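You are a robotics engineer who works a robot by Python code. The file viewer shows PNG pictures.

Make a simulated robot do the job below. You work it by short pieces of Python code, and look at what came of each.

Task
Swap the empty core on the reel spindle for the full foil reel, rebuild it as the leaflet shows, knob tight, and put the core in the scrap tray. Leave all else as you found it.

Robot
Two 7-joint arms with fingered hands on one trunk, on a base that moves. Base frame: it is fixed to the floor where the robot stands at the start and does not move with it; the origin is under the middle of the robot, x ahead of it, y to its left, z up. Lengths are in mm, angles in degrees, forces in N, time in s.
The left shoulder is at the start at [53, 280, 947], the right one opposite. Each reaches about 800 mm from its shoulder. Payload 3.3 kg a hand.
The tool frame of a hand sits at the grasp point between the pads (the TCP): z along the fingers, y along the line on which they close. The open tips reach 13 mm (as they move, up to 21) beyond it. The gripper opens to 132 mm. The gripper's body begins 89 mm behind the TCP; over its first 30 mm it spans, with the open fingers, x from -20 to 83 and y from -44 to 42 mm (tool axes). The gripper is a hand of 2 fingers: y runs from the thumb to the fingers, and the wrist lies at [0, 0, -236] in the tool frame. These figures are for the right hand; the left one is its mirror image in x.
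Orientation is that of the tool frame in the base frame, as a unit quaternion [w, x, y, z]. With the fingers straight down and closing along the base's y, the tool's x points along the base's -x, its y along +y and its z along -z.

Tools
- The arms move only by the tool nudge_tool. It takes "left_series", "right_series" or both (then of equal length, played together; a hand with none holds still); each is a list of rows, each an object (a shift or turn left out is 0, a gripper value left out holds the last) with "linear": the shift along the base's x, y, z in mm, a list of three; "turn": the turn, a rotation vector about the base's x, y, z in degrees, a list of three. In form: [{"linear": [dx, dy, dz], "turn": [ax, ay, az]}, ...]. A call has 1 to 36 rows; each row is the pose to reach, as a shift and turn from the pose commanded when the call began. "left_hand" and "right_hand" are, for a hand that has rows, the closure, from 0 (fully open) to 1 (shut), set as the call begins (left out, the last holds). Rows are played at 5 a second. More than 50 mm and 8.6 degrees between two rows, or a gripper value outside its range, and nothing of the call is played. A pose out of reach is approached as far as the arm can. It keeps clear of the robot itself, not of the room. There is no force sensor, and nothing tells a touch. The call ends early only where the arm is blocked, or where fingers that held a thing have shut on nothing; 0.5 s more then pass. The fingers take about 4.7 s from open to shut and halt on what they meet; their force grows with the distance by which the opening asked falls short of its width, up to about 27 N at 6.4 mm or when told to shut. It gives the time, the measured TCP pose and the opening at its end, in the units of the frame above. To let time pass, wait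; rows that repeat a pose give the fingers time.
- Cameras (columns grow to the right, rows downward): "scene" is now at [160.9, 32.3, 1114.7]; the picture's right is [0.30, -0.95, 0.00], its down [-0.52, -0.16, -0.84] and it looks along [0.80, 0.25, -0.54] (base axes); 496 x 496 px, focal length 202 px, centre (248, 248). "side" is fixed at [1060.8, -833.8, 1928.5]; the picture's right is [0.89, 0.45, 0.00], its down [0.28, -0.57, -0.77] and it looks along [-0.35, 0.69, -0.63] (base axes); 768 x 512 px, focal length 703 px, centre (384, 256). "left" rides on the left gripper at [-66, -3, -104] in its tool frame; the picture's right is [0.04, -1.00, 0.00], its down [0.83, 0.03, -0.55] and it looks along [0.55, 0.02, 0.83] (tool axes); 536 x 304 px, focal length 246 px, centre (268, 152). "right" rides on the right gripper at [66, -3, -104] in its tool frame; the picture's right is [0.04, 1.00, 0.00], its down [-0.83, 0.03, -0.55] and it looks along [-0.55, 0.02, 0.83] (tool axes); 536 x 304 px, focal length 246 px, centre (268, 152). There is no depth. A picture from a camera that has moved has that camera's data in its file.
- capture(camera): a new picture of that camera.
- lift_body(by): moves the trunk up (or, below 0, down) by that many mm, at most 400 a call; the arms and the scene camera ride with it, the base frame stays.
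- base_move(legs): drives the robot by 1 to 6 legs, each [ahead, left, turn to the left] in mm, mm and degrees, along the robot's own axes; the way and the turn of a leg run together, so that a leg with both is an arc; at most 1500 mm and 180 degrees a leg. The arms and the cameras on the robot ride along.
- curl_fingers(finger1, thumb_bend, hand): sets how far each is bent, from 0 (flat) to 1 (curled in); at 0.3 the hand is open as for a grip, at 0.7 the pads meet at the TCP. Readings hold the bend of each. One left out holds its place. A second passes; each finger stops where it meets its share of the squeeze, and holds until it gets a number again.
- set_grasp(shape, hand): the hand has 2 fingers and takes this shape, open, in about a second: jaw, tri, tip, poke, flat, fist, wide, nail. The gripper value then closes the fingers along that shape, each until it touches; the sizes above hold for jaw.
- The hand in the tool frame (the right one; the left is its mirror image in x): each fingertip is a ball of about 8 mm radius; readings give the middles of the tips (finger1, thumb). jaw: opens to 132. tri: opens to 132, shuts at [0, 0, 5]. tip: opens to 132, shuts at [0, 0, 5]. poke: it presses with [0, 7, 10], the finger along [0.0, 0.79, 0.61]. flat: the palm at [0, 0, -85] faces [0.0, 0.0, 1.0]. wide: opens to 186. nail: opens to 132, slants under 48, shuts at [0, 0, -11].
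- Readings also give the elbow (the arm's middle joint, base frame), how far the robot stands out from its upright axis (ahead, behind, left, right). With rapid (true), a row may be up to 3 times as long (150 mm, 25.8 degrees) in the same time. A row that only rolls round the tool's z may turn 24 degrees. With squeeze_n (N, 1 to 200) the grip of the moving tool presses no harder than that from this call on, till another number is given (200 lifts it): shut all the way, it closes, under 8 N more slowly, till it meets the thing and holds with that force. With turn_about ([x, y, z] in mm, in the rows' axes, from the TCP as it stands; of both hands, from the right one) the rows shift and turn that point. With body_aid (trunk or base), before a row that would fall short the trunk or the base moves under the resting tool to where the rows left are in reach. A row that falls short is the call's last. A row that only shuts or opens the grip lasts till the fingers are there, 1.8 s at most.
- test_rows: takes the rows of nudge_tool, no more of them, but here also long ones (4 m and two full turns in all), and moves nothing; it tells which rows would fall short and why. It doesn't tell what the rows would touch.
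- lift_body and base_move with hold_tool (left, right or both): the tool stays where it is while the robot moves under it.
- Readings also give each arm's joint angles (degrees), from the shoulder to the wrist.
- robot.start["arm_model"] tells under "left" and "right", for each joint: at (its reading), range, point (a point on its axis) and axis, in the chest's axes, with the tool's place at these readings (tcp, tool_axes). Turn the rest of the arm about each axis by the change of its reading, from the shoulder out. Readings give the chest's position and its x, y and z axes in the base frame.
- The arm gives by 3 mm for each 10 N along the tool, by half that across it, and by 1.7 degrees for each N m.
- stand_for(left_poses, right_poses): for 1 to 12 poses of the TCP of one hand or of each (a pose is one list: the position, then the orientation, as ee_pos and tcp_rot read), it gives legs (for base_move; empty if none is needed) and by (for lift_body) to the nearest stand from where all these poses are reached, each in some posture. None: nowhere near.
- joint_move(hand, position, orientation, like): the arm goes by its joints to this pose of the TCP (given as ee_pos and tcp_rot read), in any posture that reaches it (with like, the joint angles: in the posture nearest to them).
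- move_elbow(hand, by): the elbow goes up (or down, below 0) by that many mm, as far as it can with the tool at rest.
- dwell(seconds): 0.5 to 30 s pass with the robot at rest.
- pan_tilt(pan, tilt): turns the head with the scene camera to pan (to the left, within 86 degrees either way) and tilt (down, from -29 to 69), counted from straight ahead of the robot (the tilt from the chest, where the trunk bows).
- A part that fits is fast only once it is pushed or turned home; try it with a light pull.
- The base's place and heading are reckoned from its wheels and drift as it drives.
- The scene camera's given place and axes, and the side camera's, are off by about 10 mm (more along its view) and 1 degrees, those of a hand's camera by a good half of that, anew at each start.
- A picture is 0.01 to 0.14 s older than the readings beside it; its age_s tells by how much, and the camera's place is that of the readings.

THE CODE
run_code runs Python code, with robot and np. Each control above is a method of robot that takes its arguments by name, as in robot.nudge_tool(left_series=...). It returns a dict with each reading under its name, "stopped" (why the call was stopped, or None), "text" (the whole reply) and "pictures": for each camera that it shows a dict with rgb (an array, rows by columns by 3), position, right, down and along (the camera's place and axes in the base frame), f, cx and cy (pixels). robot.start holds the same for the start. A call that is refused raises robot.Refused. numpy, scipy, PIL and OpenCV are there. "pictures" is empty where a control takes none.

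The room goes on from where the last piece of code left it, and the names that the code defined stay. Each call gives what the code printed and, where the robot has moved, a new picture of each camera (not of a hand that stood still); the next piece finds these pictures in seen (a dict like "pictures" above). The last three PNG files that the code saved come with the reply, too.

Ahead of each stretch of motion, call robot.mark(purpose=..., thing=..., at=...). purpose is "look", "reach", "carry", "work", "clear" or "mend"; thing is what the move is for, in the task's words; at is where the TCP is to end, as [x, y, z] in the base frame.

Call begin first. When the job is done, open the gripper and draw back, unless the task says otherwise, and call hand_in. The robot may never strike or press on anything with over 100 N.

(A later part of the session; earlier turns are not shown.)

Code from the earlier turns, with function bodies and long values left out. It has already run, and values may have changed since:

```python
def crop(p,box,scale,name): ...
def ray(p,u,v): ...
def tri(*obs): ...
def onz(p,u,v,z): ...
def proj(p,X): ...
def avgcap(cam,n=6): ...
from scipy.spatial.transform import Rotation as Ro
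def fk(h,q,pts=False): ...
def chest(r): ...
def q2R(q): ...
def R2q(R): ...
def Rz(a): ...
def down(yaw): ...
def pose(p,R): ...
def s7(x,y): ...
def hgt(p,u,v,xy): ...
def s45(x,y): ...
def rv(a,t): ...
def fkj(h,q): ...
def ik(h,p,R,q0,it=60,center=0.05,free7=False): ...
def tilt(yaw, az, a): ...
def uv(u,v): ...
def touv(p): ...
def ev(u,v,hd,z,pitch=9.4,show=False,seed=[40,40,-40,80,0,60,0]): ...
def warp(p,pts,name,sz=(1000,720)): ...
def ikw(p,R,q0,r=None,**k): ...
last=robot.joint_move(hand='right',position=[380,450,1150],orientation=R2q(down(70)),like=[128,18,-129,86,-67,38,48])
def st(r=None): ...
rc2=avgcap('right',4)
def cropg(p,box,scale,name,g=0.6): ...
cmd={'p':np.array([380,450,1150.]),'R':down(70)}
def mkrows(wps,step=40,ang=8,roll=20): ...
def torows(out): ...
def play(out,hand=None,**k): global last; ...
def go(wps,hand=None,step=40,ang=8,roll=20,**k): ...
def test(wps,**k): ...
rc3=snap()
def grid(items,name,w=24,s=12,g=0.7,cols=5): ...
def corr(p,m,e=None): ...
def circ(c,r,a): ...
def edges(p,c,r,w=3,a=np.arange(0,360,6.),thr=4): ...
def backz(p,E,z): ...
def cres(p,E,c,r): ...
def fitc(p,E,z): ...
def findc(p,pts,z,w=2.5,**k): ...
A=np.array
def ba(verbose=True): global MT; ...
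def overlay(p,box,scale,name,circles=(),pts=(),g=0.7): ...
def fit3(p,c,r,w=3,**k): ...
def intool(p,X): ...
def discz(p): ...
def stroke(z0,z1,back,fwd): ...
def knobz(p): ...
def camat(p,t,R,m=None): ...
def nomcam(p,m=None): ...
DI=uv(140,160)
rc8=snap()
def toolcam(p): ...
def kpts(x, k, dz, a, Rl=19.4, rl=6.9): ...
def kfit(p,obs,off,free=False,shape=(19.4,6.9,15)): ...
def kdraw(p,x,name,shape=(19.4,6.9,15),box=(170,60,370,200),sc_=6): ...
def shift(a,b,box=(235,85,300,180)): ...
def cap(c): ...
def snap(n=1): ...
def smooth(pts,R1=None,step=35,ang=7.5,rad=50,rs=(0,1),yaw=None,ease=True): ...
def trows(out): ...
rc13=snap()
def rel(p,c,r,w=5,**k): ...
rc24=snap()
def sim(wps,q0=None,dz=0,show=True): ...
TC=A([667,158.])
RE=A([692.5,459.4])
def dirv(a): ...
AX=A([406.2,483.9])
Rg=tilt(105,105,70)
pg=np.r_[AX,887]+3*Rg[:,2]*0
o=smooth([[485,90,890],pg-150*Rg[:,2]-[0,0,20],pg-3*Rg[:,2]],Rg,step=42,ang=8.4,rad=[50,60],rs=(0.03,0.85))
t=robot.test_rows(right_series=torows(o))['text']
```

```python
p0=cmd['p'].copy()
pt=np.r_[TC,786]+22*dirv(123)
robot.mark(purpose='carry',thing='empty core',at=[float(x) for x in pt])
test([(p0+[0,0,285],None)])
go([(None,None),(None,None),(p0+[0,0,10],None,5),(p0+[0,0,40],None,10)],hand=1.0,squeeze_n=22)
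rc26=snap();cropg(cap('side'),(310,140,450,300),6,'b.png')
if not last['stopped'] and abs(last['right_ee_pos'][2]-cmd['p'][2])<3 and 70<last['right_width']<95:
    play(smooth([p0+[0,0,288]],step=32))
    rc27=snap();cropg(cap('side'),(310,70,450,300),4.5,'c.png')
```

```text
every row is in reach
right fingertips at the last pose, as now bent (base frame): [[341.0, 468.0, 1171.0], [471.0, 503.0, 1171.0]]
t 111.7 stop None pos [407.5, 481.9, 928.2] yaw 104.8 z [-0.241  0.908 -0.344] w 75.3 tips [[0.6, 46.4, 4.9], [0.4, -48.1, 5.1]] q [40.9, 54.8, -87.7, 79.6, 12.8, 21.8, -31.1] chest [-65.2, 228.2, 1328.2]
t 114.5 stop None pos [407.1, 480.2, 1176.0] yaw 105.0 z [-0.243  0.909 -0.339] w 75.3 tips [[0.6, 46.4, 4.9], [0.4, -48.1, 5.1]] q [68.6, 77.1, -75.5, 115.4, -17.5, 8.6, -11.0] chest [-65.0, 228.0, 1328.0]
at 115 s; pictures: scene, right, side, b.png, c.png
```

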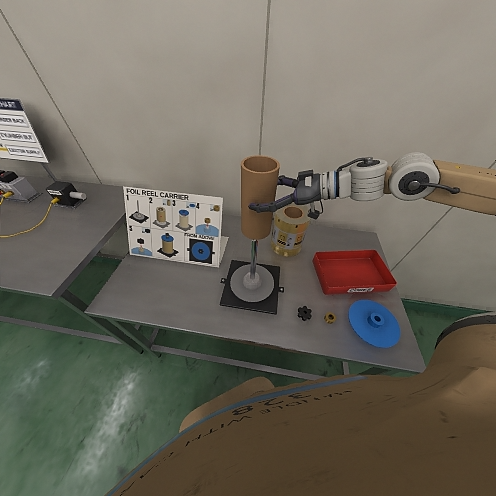

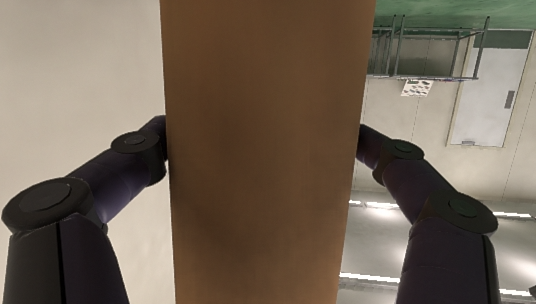

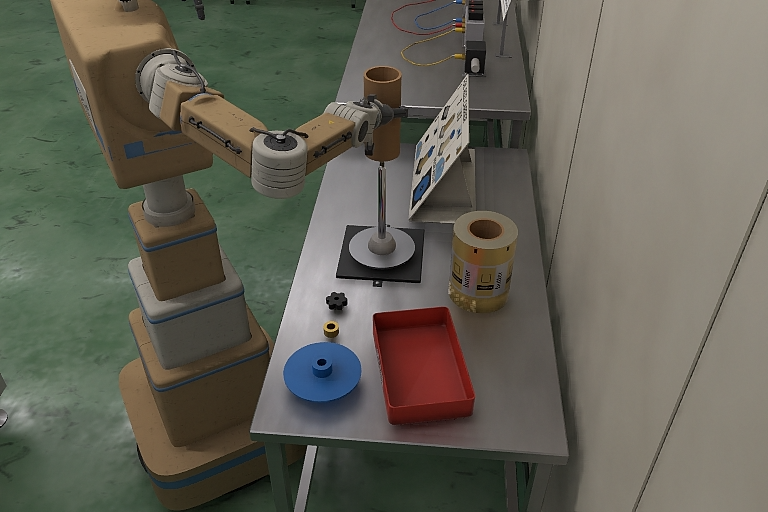

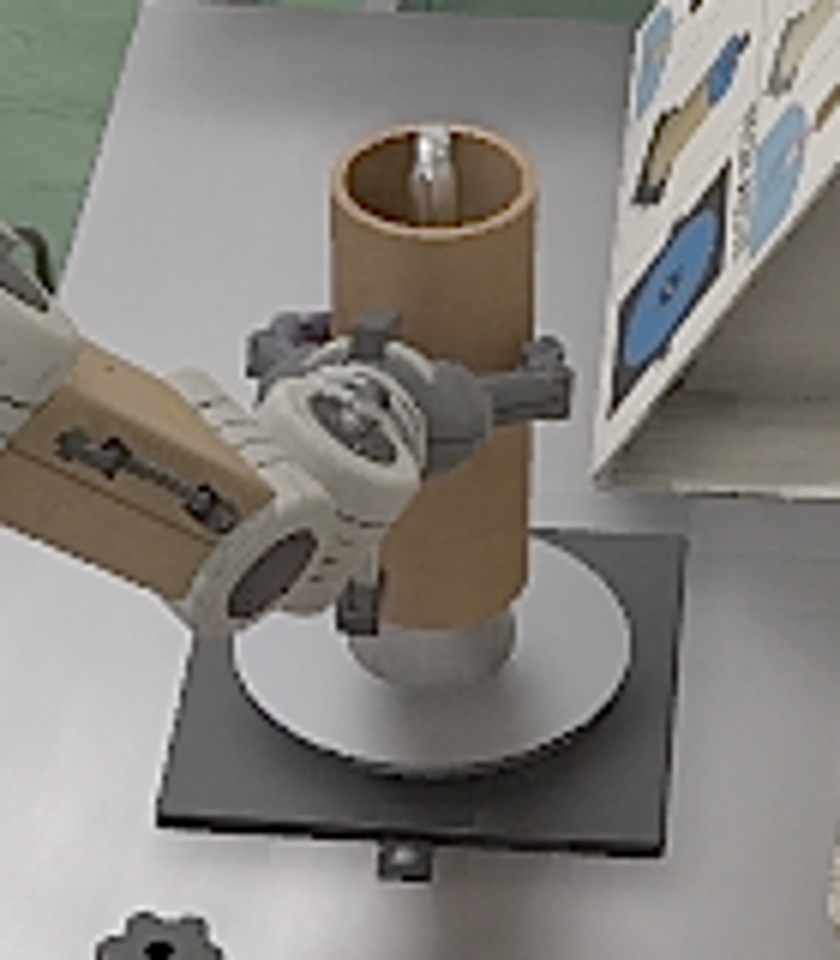

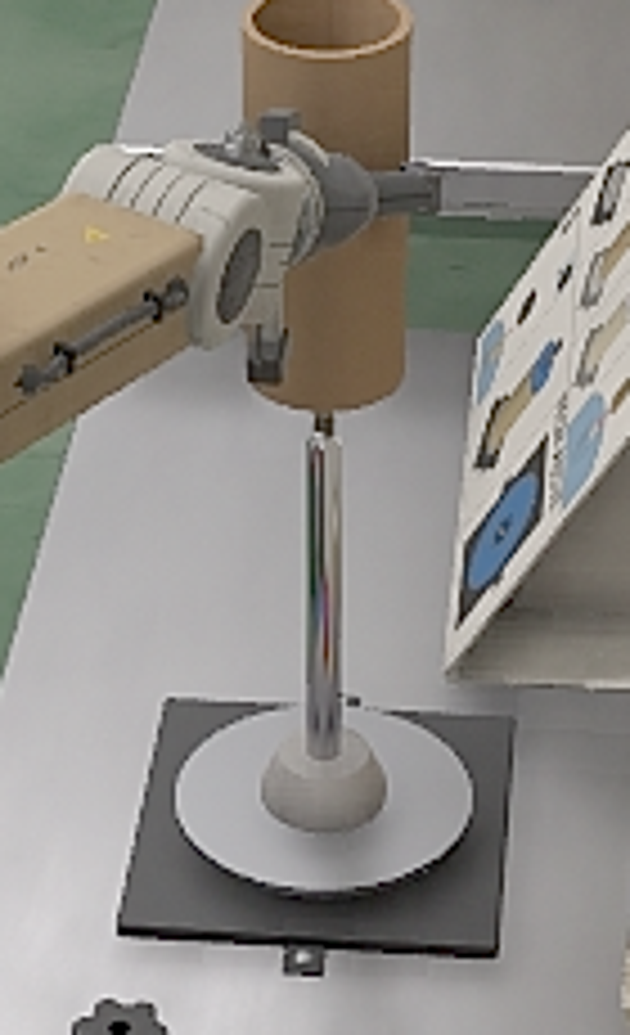

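```python
TC=A([670,154.])
Rt=Ro.from_rotvec(dirv(-56)*np.radians(10)).as_matrix()@tilt(124,124,-20);pt=np.r_[TC,789]+24*dirv(124)
print(Rt[:,2],Rt@Rg.T@[0,0,1])
o=smooth([[520,350,1175],[*pt[:2],960],pt+[0,0,22]],Rt,step=42,ang=8.2,rad=[60,80],rs=(0.08,0.88))
t=robot.test_rows(right_series=torows(o+[(pt-[0,0,5],Rt)]))['text'];print(len(o),t)
if t.startswith('every'):
    robot.mark(purpose='carry',thing='empty core',at=[float(x) for x in pt])
    play(o)
    rc28=snap();overlay(nomcam(rc28),(0,0,536,304),2.2,'a.png')
    cropg(cap('side'),(350,260,500,440),6,'c.png');cropg(cap('scene'),(295,215,415,315),8,'b.png')
```

```text
[ 0.3265342  -0.19230074 -0.92541658] [-5.59192903e-01  8.29037573e-01  1.82863501e-17]
17 every row is in reach
right fingertips at the last pose, as now bent (base frame): [[621.0, 148.0, 771.0], [697.0, 199.0, 788.0]]
t 118.4 stop None pos [655.4, 173.9, 811.4] yaw 124.1 z [ 0.324 -0.189 -0.927] w 75.3 tips [[0.6, 46.4, 4.9], [0.4, -48.1, 5.1]] q [57.7, 50.2, -94.4, 45.5, -51.7, -16.9, -69.2] chest [-64.0, 228.5, 1329.3]
at 118 s; pictures: scene, right, side, a.png, c.png, b.png
```

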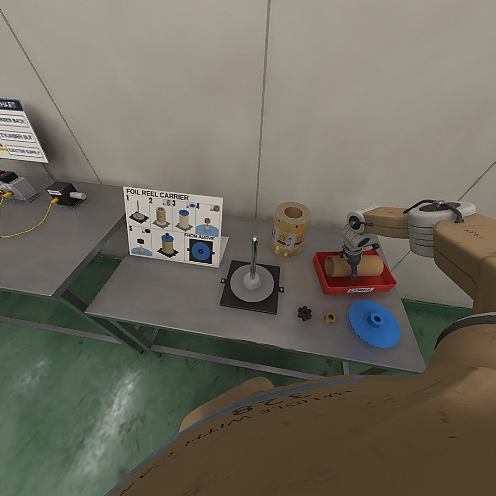

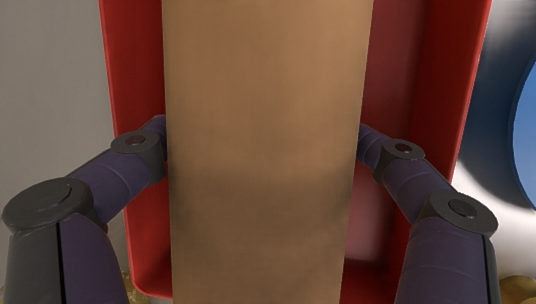

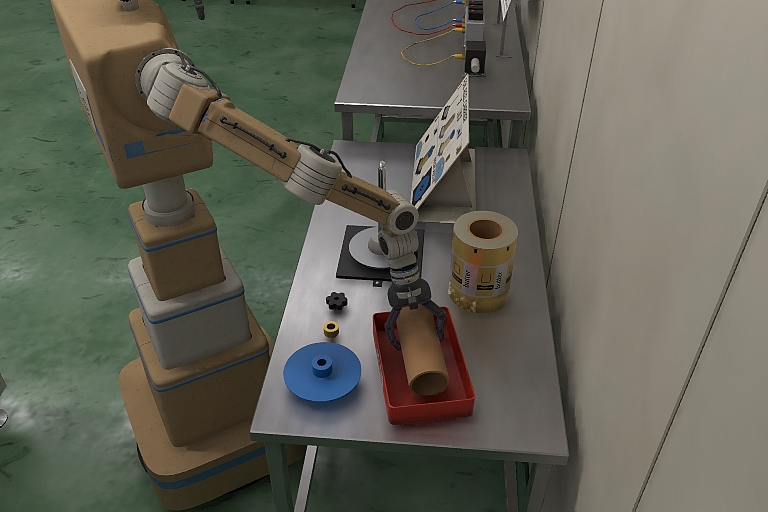

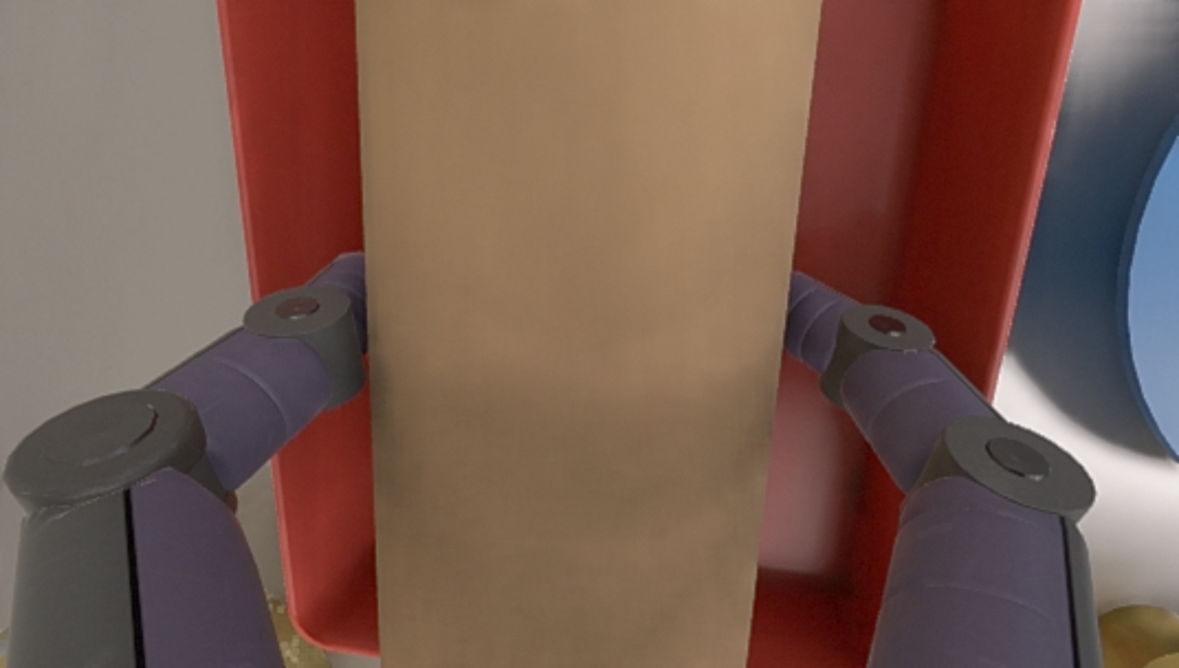

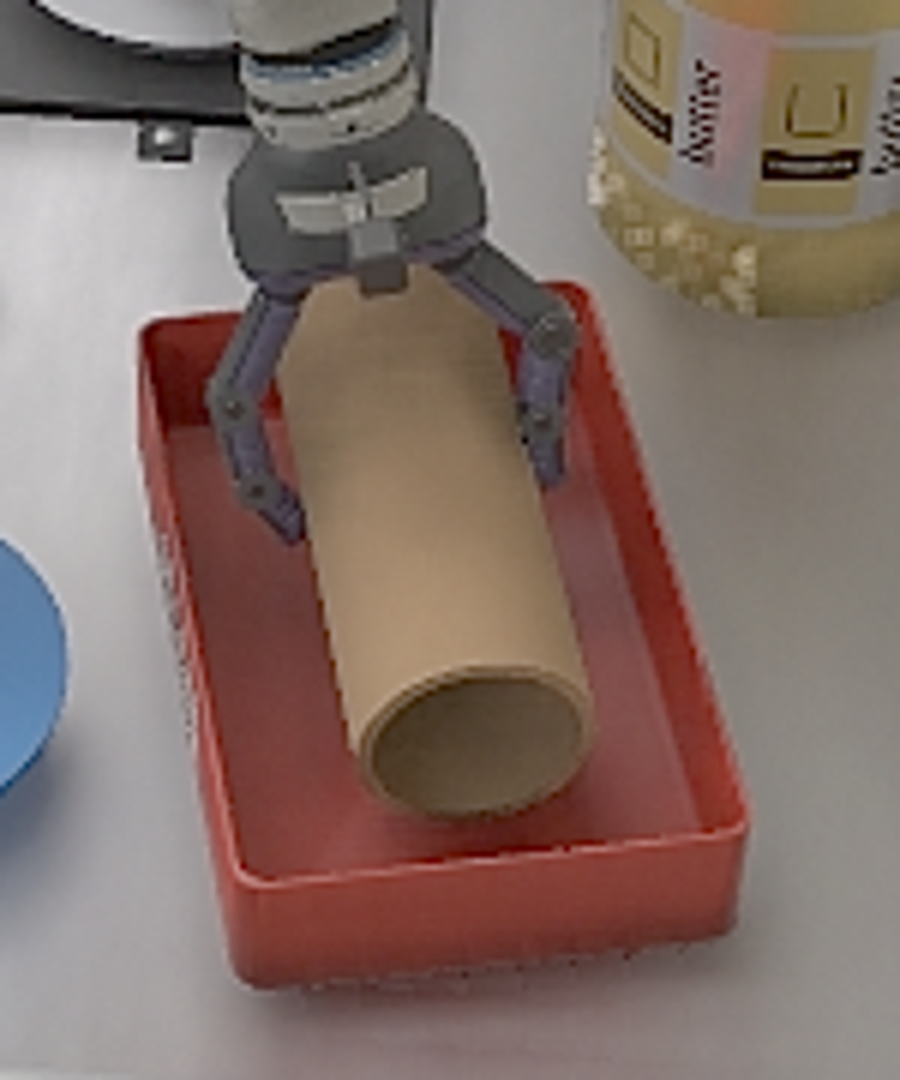

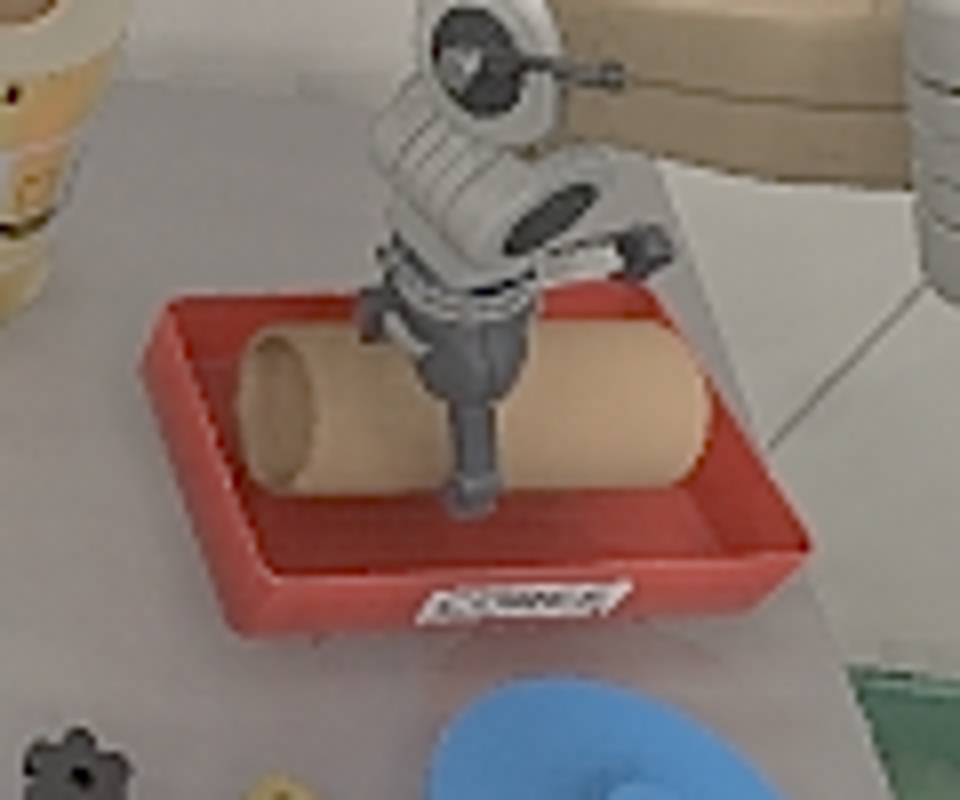

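```python
pt2=pt+4*dirv(34)
go([(pt2+[0,0,9],None,7),(pt2,None,3.1)])
rc29=snap();cropg(cap('side'),(350,260,500,440),5,'b.png')
robot.mark(purpose='clear',thing='empty core',at=[float(x) for x in pt2+[-8,4,85]])
go([(None,None),(pt2+[-2,0,20],None,10),(pt2+[-8,4,85],None,24)],hand=0.2)
rc30=snap();cropg(cap('side'),(350,260,500,440),5,'c.png')
```

```text
t 119.8 stop None pos [659.9, 175.8, 789.8] yaw 124.1 z [ 0.324 -0.189 -0.927] w 75.3 tips [[0.6, 46.4, 4.9], [0.4, -48.1, 5.1]] q [55.1, 43.4, -95.5, 32.4, -47.9, -11.7, -73.1] chest [-64.4, 228.8, 1329.3]
t 122.5 stop None pos [651.5, 180.5, 873.9] yaw 124.1 z [ 0.325 -0.19  -0.926] w 107.0 tips [[0.6, 60.3, 6.0], [-0.3, -60.7, 4.9]] q [67.2, 58.3, -95.5, 62.1, -62.0, -21.3, -62.2] chest [-64.3, 228.4, 1329.1]
at 123 s; pictures: scene, right, side, b.png, c.png
```

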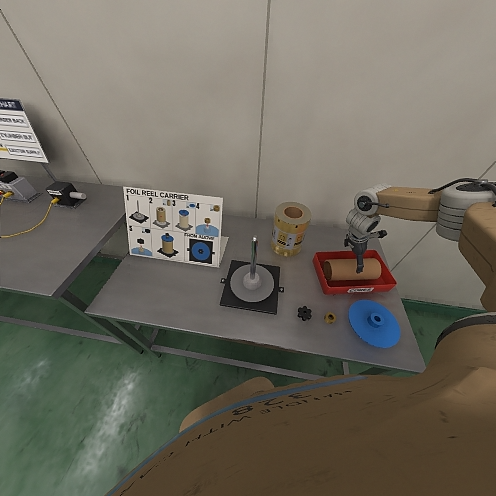

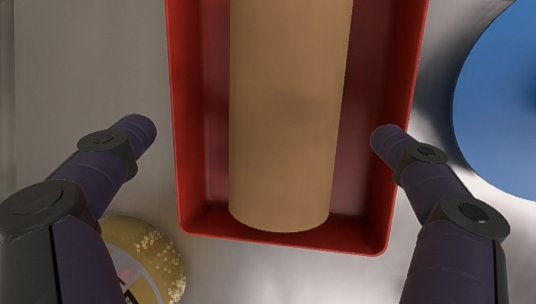

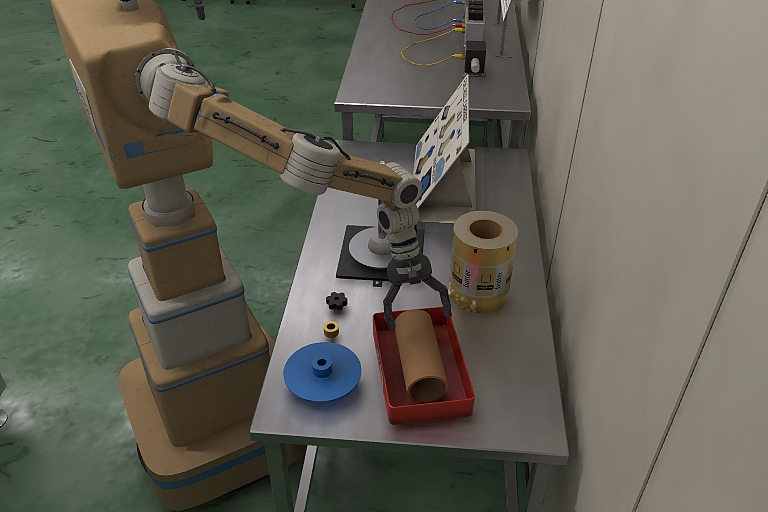

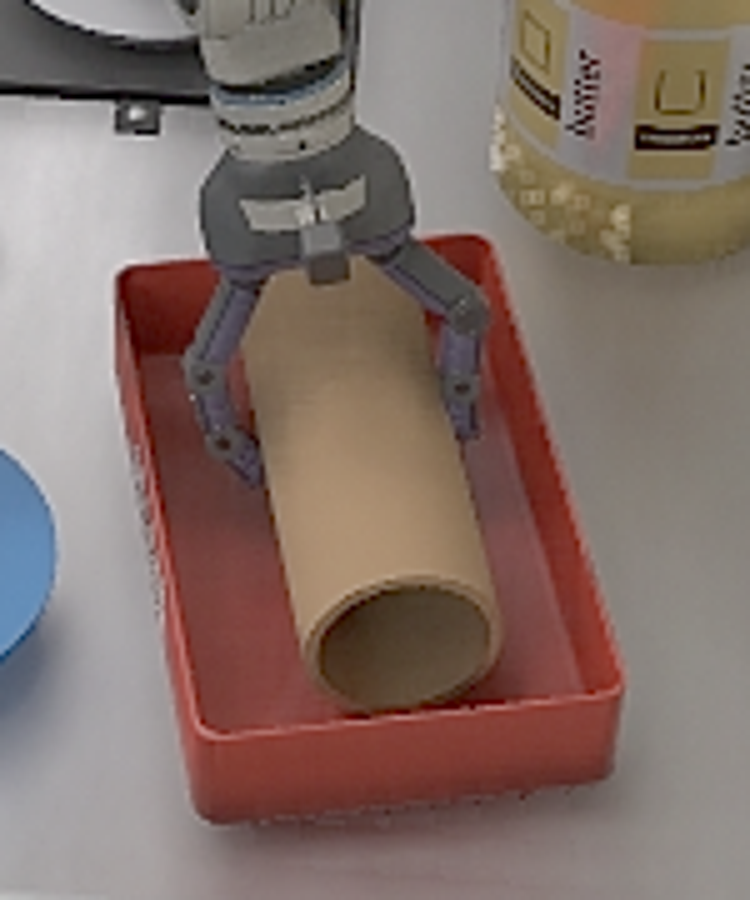

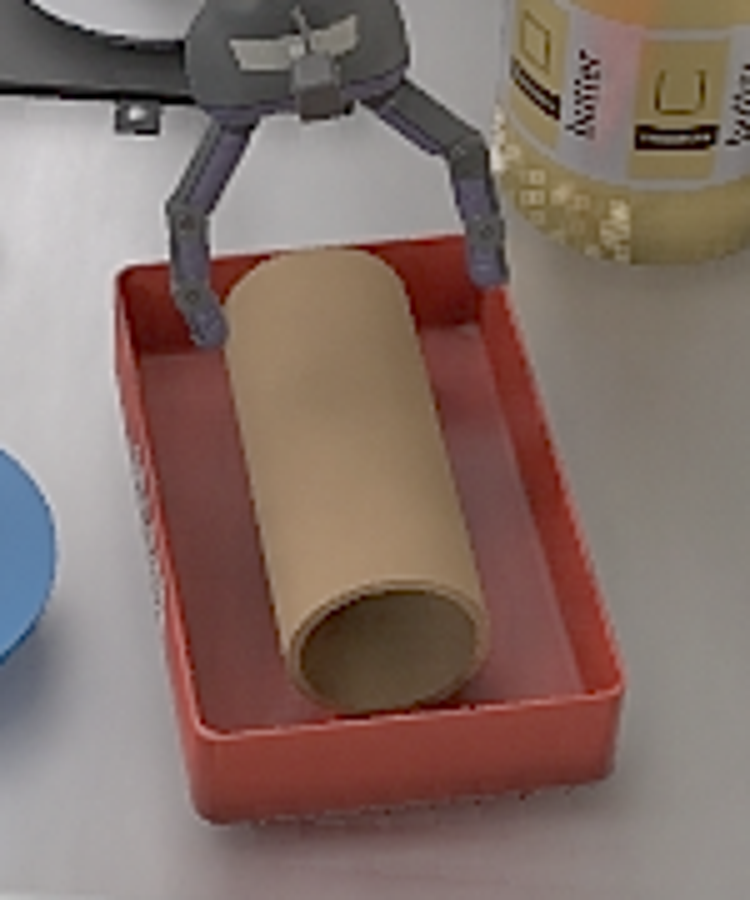

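```python
robot.mark(purpose='reach',thing='full foil reel',at=[692,459,915])
last=robot.set_grasp(shape='wide',hand='right');st();print(last['right_bend'])
rc31=snap();overlay(nomcam(rc31),(0,0,536,304),2.4,'a.png',g=.5)
sdw=cap('side');cropg(sdw,(360,240,470,350),9,'c.png')
def onx(p,u,v,x=0):
    o,d=ray(toolcam(p),u,v);return (o+d*(x-o[0])/d[0]).round(1)
print('jaw open joints',[onx(rc2,u/2.5,v/2.5,x) for u,v,x in[(208,344,10),(147,482,13),(1096,381,9),(1162,522,11)]])
print('jaw 107',[onx(rc30,u,v,x) for u,v,x in[(101,139,10),(25,204,13),(425,152,9),(476,212,11)]])
```

```text
t 123.5 stop None pos [651.3, 180.3, 873.6] yaw 124.1 z [ 0.324 -0.189 -0.927] w 184.6 tips [[0.5, 100.7, -11.8], [0.5, -101.4, -15.0]] q [67.2, 58.3, -95.6, 62.0, -62.1, -21.3, -62.2] chest [-64.2, 228.4, 1329.1]
[0.04, 0.0]
jaw open joints [array([ 10. , -69. , -20.4]), array([ 13. , -54.6, -52.6]), array([  9. ,  68.2, -18.8]), array([ 11. ,  55.5, -51.4])]
jaw 107 [array([ 10. , -62.2, -20.8]), array([ 13. , -59.8, -56.8]), array([  9. ,  62.7, -18.9]), array([ 11. ,  58. , -52.5])]
at 124 s; pictures: scene, right, side, a.png, c.png
```

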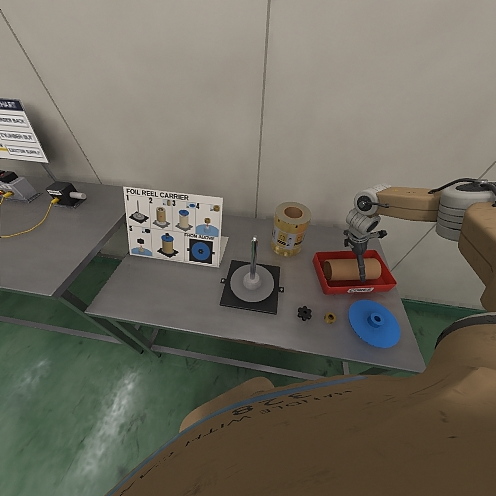

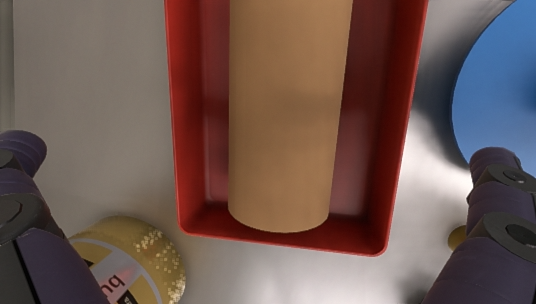

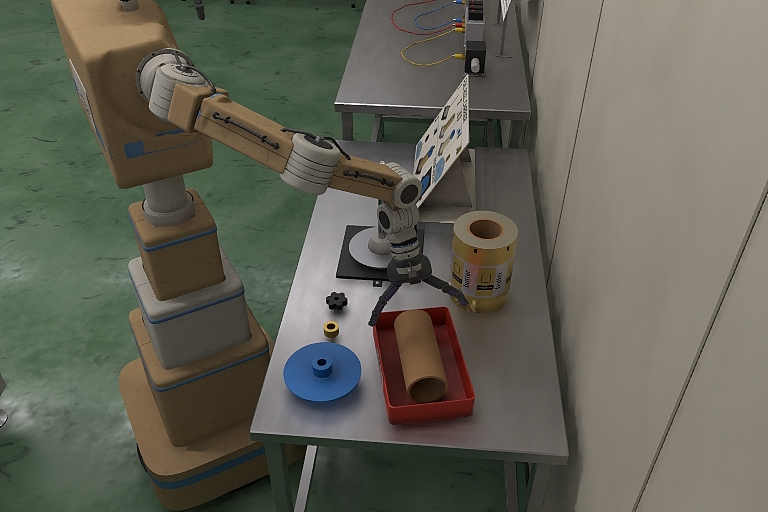

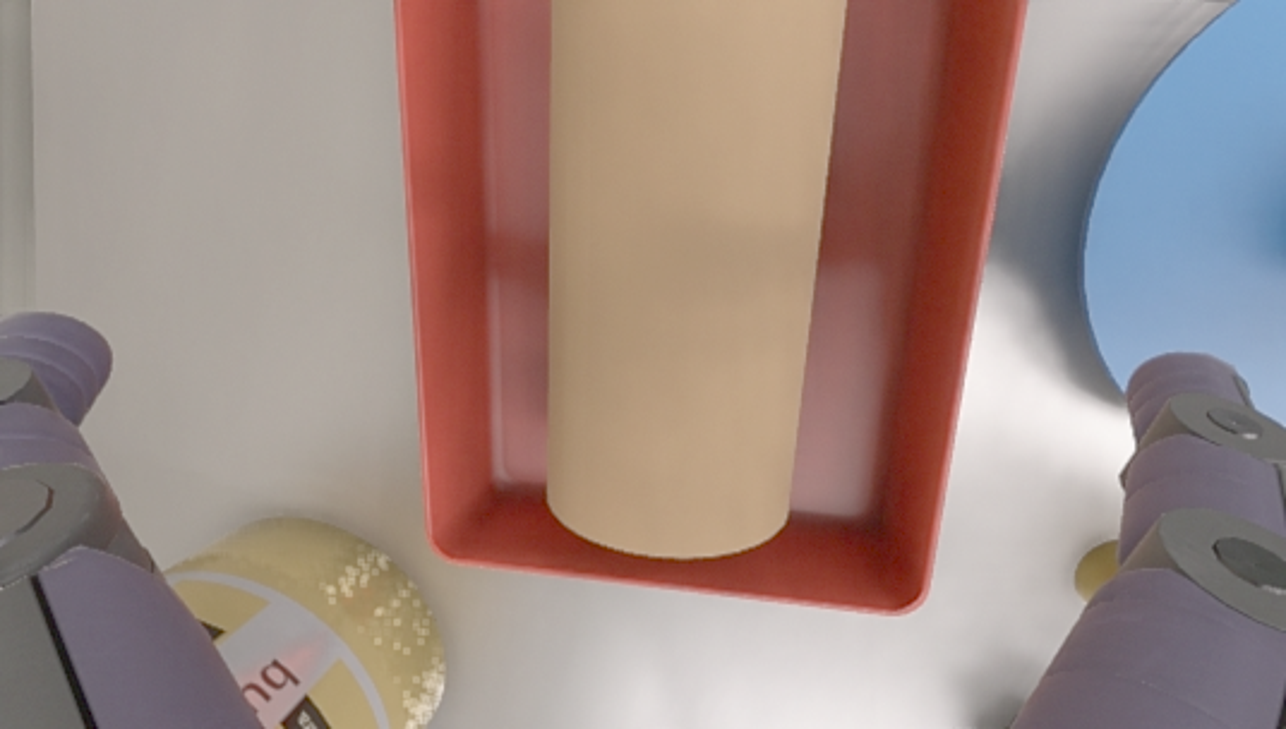

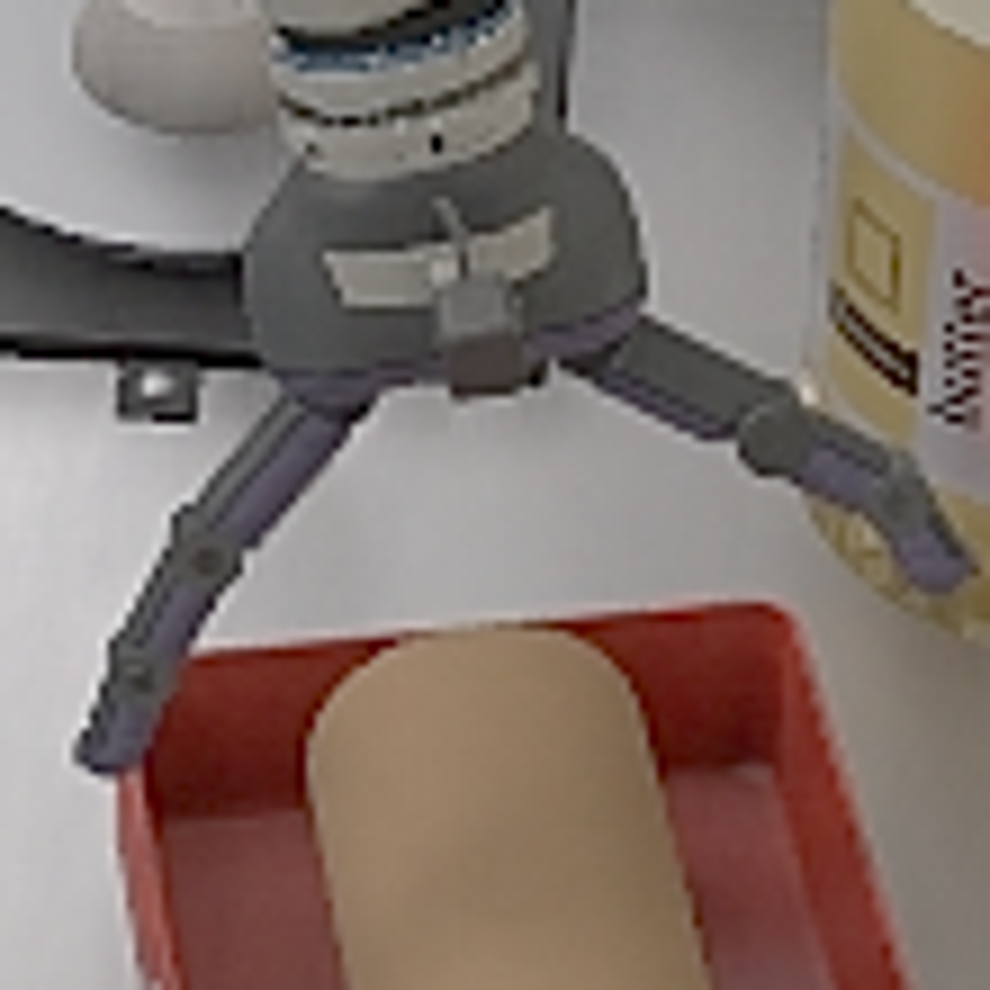

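```python
Rr=tilt(214,34,32)
o=smooth([[625,230,1010],[*(RE-[10,25]),1010],[*RE,970]],Rr,step=42,ang=8.3,rad=[60,40],rs=(0.1,0.9))
t=robot.test_rows(right_series=torows(o+[(A([*RE,925]),Rr)]))['text'];print(len(o),t)
# clearance of the fingertips over the reel on the way
for p,R in o:
    tp=[p+R@[0,y,-5] for y in(-100,100)];print(p.round(),[(round(np.linalg.norm(x[:2]-RE)),round(x[2])) for x in tp],round(np.linalg.norm((p-236*R[:,2])[:2]-AX)))
```

```text
16 every row is in reach
right fingertips at the last pose, as now bent (base frame): [[744.0, 372.0, 935.0], [630.0, 539.0, 937.0]]
[650. 183. 883.] [(223, 905), (353, 870)] 305
[647. 190. 901.] [(216, 923), (348, 888)] 297
[642. 199. 926.] [(199, 948), (346, 913)] 287
[637. 208. 951.] [(178, 973), (346, 939)] 279
[633. 220. 976.] [(158, 997), (341, 964)] 270
[632. 239. 996.] [(133, 1016), (327, 984)] 259
[ 635.  263. 1007.] [(106, 1026), (304, 997)] 246
[ 642.  290. 1010.] [(80, 1027), (277, 1001)] 234
[ 649.  316. 1010.] [(61, 1025), (248, 1003)] 225
[ 657.  343. 1010.] [(51, 1023), (218, 1005)] 217
[ 664.  369. 1010.] [(54, 1021), (188, 1008)] 212
[ 672.  396. 1010.] [(66, 1019), (159, 1010)] 208
[ 679.  422. 1007.] [(80, 1013), (131, 1010)] 208
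[686. 444. 994.] [(92, 998), (110, 998)] 208
[691. 454. 978.] [(97, 982), (103, 982)] 206
[692. 459. 970.] [(100, 974), (100, 974)] 206
at 124 s; pictures: scene, side
```

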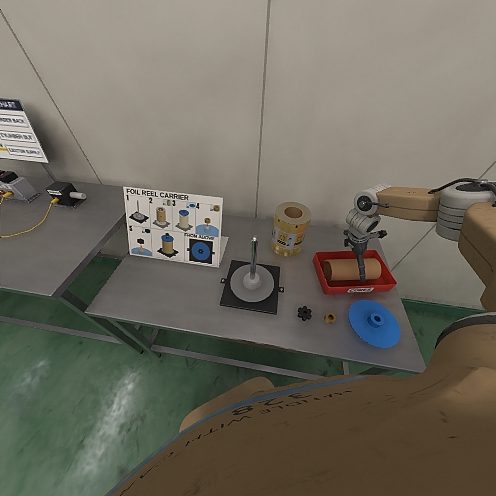

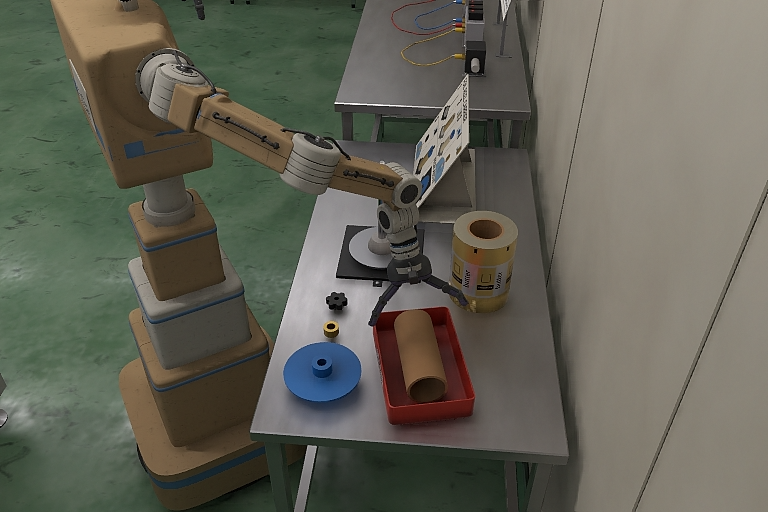

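```python
robot.mark(purpose='reach',thing='full foil reel',at=[692,459,930])
play(o,hand=0.11)
rc32=snap();cr=rel(rc32,[*RE,940.5],74.8,w=8,a=np.arange(0,360,2.));ci=rel(rc32,cr,38,w=6)
overlay(nomcam(rc32),(0,0,536,304),2.4,'a.png',[(cr,74.8),(ci,38)],g=.6)
sdw=cap('side');cropg(sdw,(420,140,540,270),8,'c.png');cropg(cap('scene'),(250,160,340,250),10,'b.png')
```

```text
t 127.7 stop None pos [690.9, 460.5, 969.7] yaw -145.8 z [ 0.437  0.294 -0.85 ] w 162.0 tips [[-0.2, 90.9, -5.2], [-0.1, -90.9, -5.8]] q [83.9, 33.0, -110.3, 37.0, -43.3, -1.3, -147.6] chest [-64.4, 229.8, 1327.5]
centre [692.3 457.8 940.8] in tool [-16.4   1.2  24.2] 175
centre [692.3 457.7 939.6] in tool [-17.1   1.3  25.2] 60
at 128 s; pictures: scene, right, side, a.png, c.png, b.png
```

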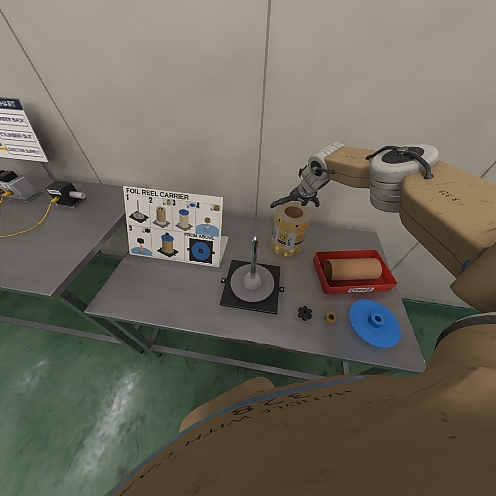

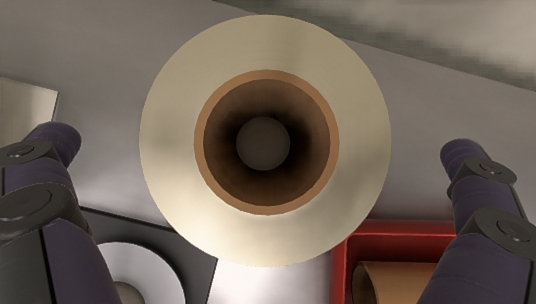

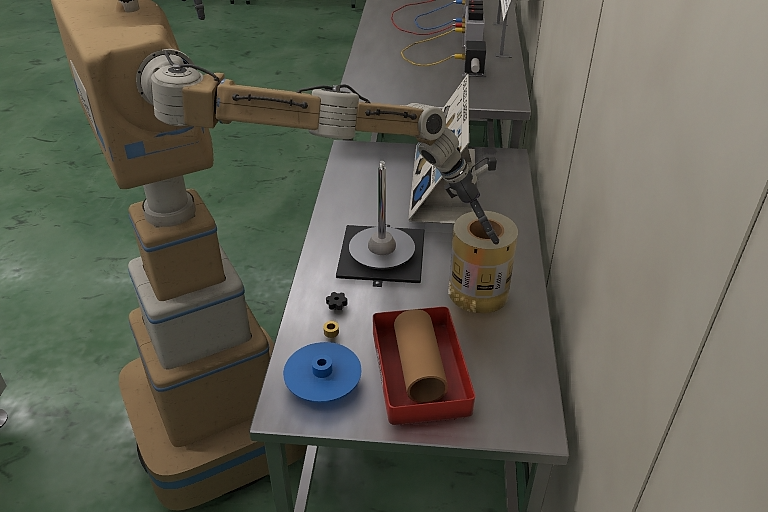

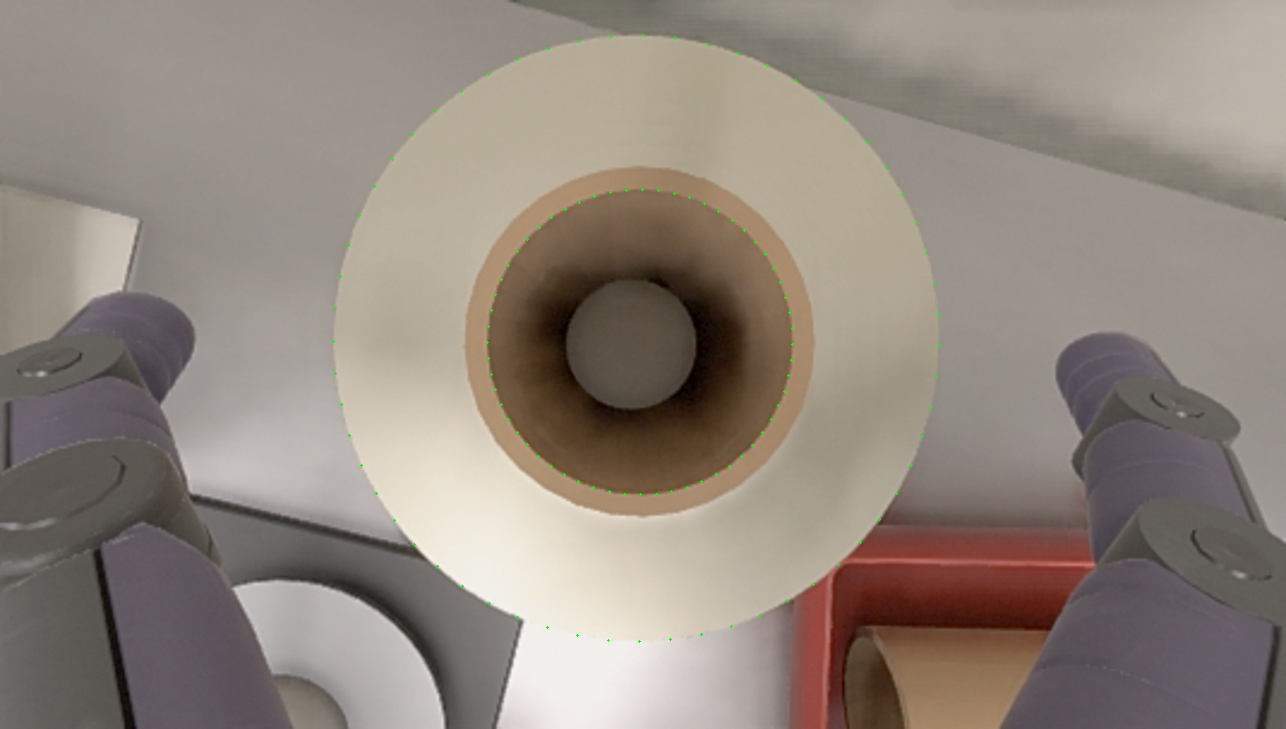

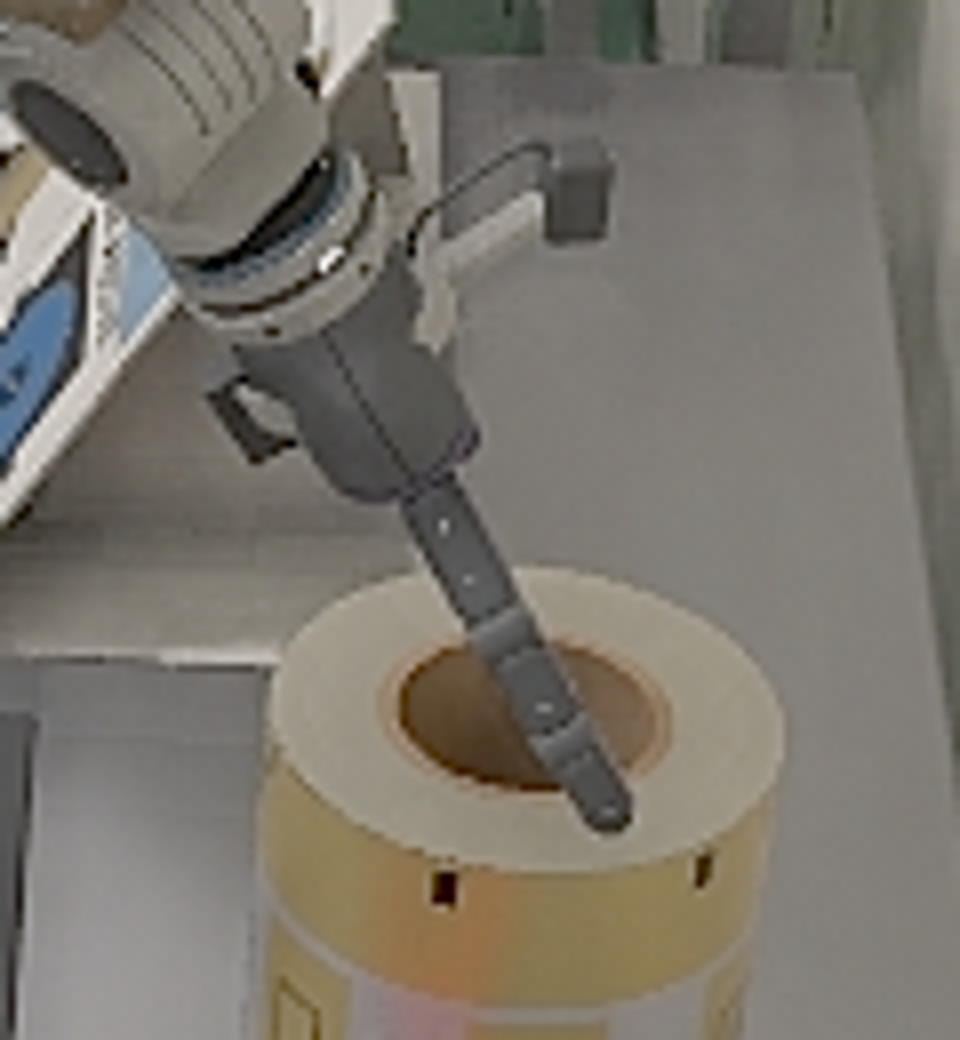

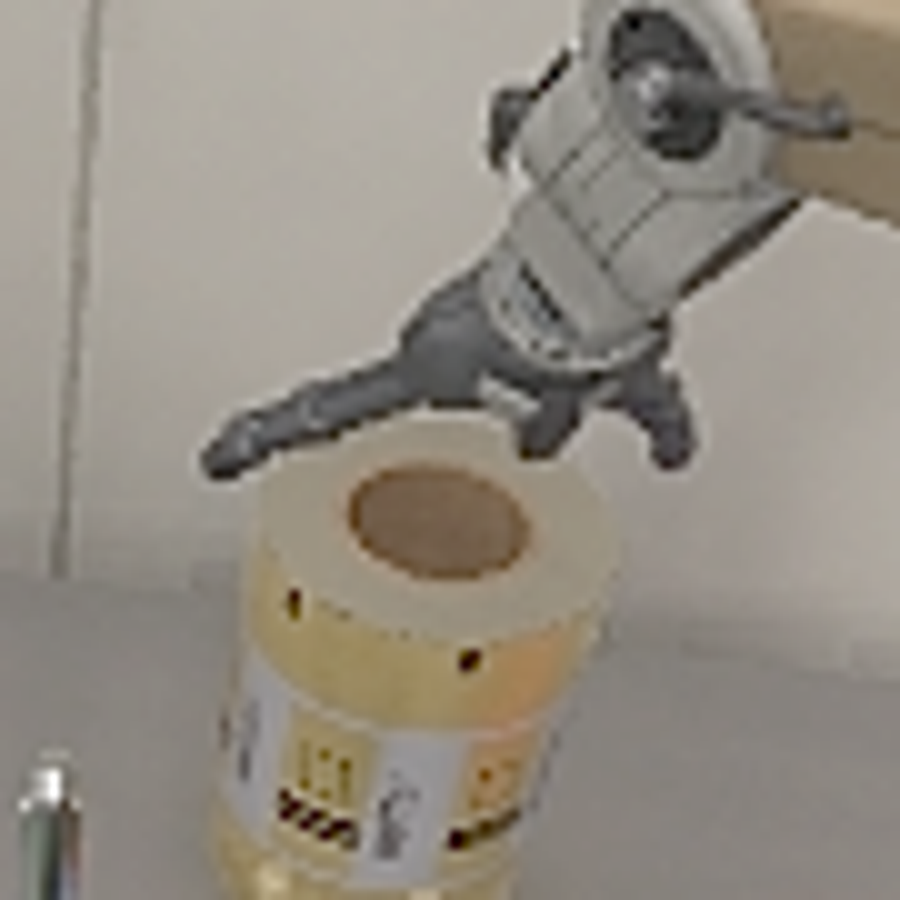

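```python
print([onx(rc32,u/2.4,v/2.4,x) for u,v,x in[(50,360,10),(55,490,13),(1178,401,9),(1233,552,11),(1105,372,0),(135,340,0)]])
print([onx(rc31,u/2.4,v/2.4,x) for u,v,x in[(1232,420,9),(1255,562,11),(1180,392,0),(45,358,0)]])
print([onx(rc2,u/2.5,v/2.5,x) for u,v,x in[(1033,355,0),(272,327,0)]])
```

```text
[array([ 10. , -83.8, -29.9]), array([ 13. , -60.2, -56.8]), array([  9. ,  83. , -27.5]), array([ 11. ,  63.8, -58.4]), array([ 0. , 90.5, -5.9]), array([  0. , -91. ,  -8.7])]
[array([  9. ,  87.9, -31.9]), array([ 11. ,  65.1, -59.7]), array([  0. , 100.9, -11.8]), array([   0. , -101.3,  -15.4])]
[array([ 0. , 73.2,  4.3]), array([  0. , -74.6,   2.5])]
at 128 s; pictures: none, as the robot has not moved
```

```python
RE=A([692.3,457.8]);pr=np.r_[RE,930.5]+3.5*dirv(34)
go([(pr+[0,0,15],None,13),(pr,None,7.5)])
rc33=snap();cr=rel(rc33,[*RE,940.5],74.8,w=8,a=np.arange(0,360,2.));ci=rel(rc33,cr,37.7,w=6)
robot.mark(purpose='carry',thing='full foil reel',at=[408,487,958])
go([(None,None),(None,None)],hand=1.0,squeeze_n=200)
rc34=snap();ci=rel(rc34,cr,37.7,w=8)
go([(pr+[0,0,20],None,4)])
rc35=snap();ci=rel(rc35,ci+[0,0,20],37.7,w=10)
overlay(nomcam(rc34),(0,0,536,304),2,'a.png',g=.6);overlay(nomcam(rc35),(0,0,536,304),2,'b.png',[(ci,37.7),(ci-[0,0,200],37.7)],g=.6)
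cropg(cap('side'),(420,170,540,330),6,'c.png')
```

```text
t 129.7 stop None pos [696.1, 459.5, 930.4] yaw -145.9 z [ 0.437  0.293 -0.85 ] w 162.0 tips [[-0.2, 90.9, -5.2], [-0.1, -90.9, -5.8]] q [76.5, 24.4, -114.3, 18.5, -37.5, 8.1, -148.7] chest [-64.5, 229.9, 1327.5]
centre [691.  458.1 941.2] in tool [  2.   -1.  -11.4] 117
centre [691.  458.1 941.3] in tool [  2.   -1.  -11.4] 60
t 131.1 stop None pos [695.6, 460.2, 932.1] yaw -146.2 z [ 0.437  0.295 -0.85 ] w 144.3 tips [[0.0, 80.0, 0.9], [0.5, -80.9, -0.3]] q [76.8, 25.1, -113.4, 19.8, -37.7, 7.3, -148.7] chest [-64.9, 229.5, 1327.5]
centre [691.8 458.3 940. ] in tool [  1.9  -0.7 -10. ] 60
t 133.4 stop stopped in row 5 (right hand): the held thing left the tool; the commanded pose is now the measured one pos [700.7, 456.5, 956.0] yaw -146.5 z [ 0.453  0.287 -0.844] w 10.4 tips [[0.4, 24.8, 9.0], [0.9, -36.2, 10.0]] q [81.1, 30.4, -111.1, 30.5, -40.9, 0.8, -148.7] chest [-64.5, 229.0, 1327.2]
time_s: 133.4
left_ee_pos: [-124.9, 502.4, 1320.4]
left_tcp_rot: [0.006, -0.467, 0.884, -0.001]
left_width: 131.7
left_shape: jaw
left_bend: [0.3, 0.3]
left_fingertips: [[0.1, 74.2, 4.8], [0.3, -75.0, 5.2]]
left_joint angles: [-16.5, 146.5, 83.2, 127.2, -74.4, 68.0, -79.4]
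left_elbow: [-358.0, 542.5, 1574.3]
right_ee_pos: [700.7, 456.5, 956.0]
right_tcp_rot: [-0.075, 0.919, 0.278, 0.269]
right_width: 10.4
right_shape: wide
right_bend: [0.58, 0.62]
right_fingertips: [[0.4, 24.8, 9.0], [0.9, -36.2, 10.0]]
right_joint angles: [81.1, 30.4, -111.1, 30.5, -40.9, 0.8, -148.7]
right_elbow: [425.6, 227.9, 1275.4]
right joints allow a turn about the tool's z of: [360.0, -50.0]
trunk travel left (down, up): [-609.0, 152.0]
robot x, y, heading: [-68.6, 227.3, 55.5]
stands out: [657.0, 294.0, 476.0, 554.0]
chest position: [-64.5, 229.0, 1327.2]
chest axes: [[0.5658, 0.8245, -0.0072], [-0.8245, 0.5659, 0.0012], [0.0051, 0.0052, 1.0]]
head pan, tilt: [-25.0, 48.1]
stopped in row 5 (right hand): the held thing left the tool; the commanded pose is now the measured one
centre [693.2 462.3 953.3] in tool [ 1.2 -3.2 -2.5] 6
at 134 s; pictures: scene, right, side, a.png, b.png, c.png
```

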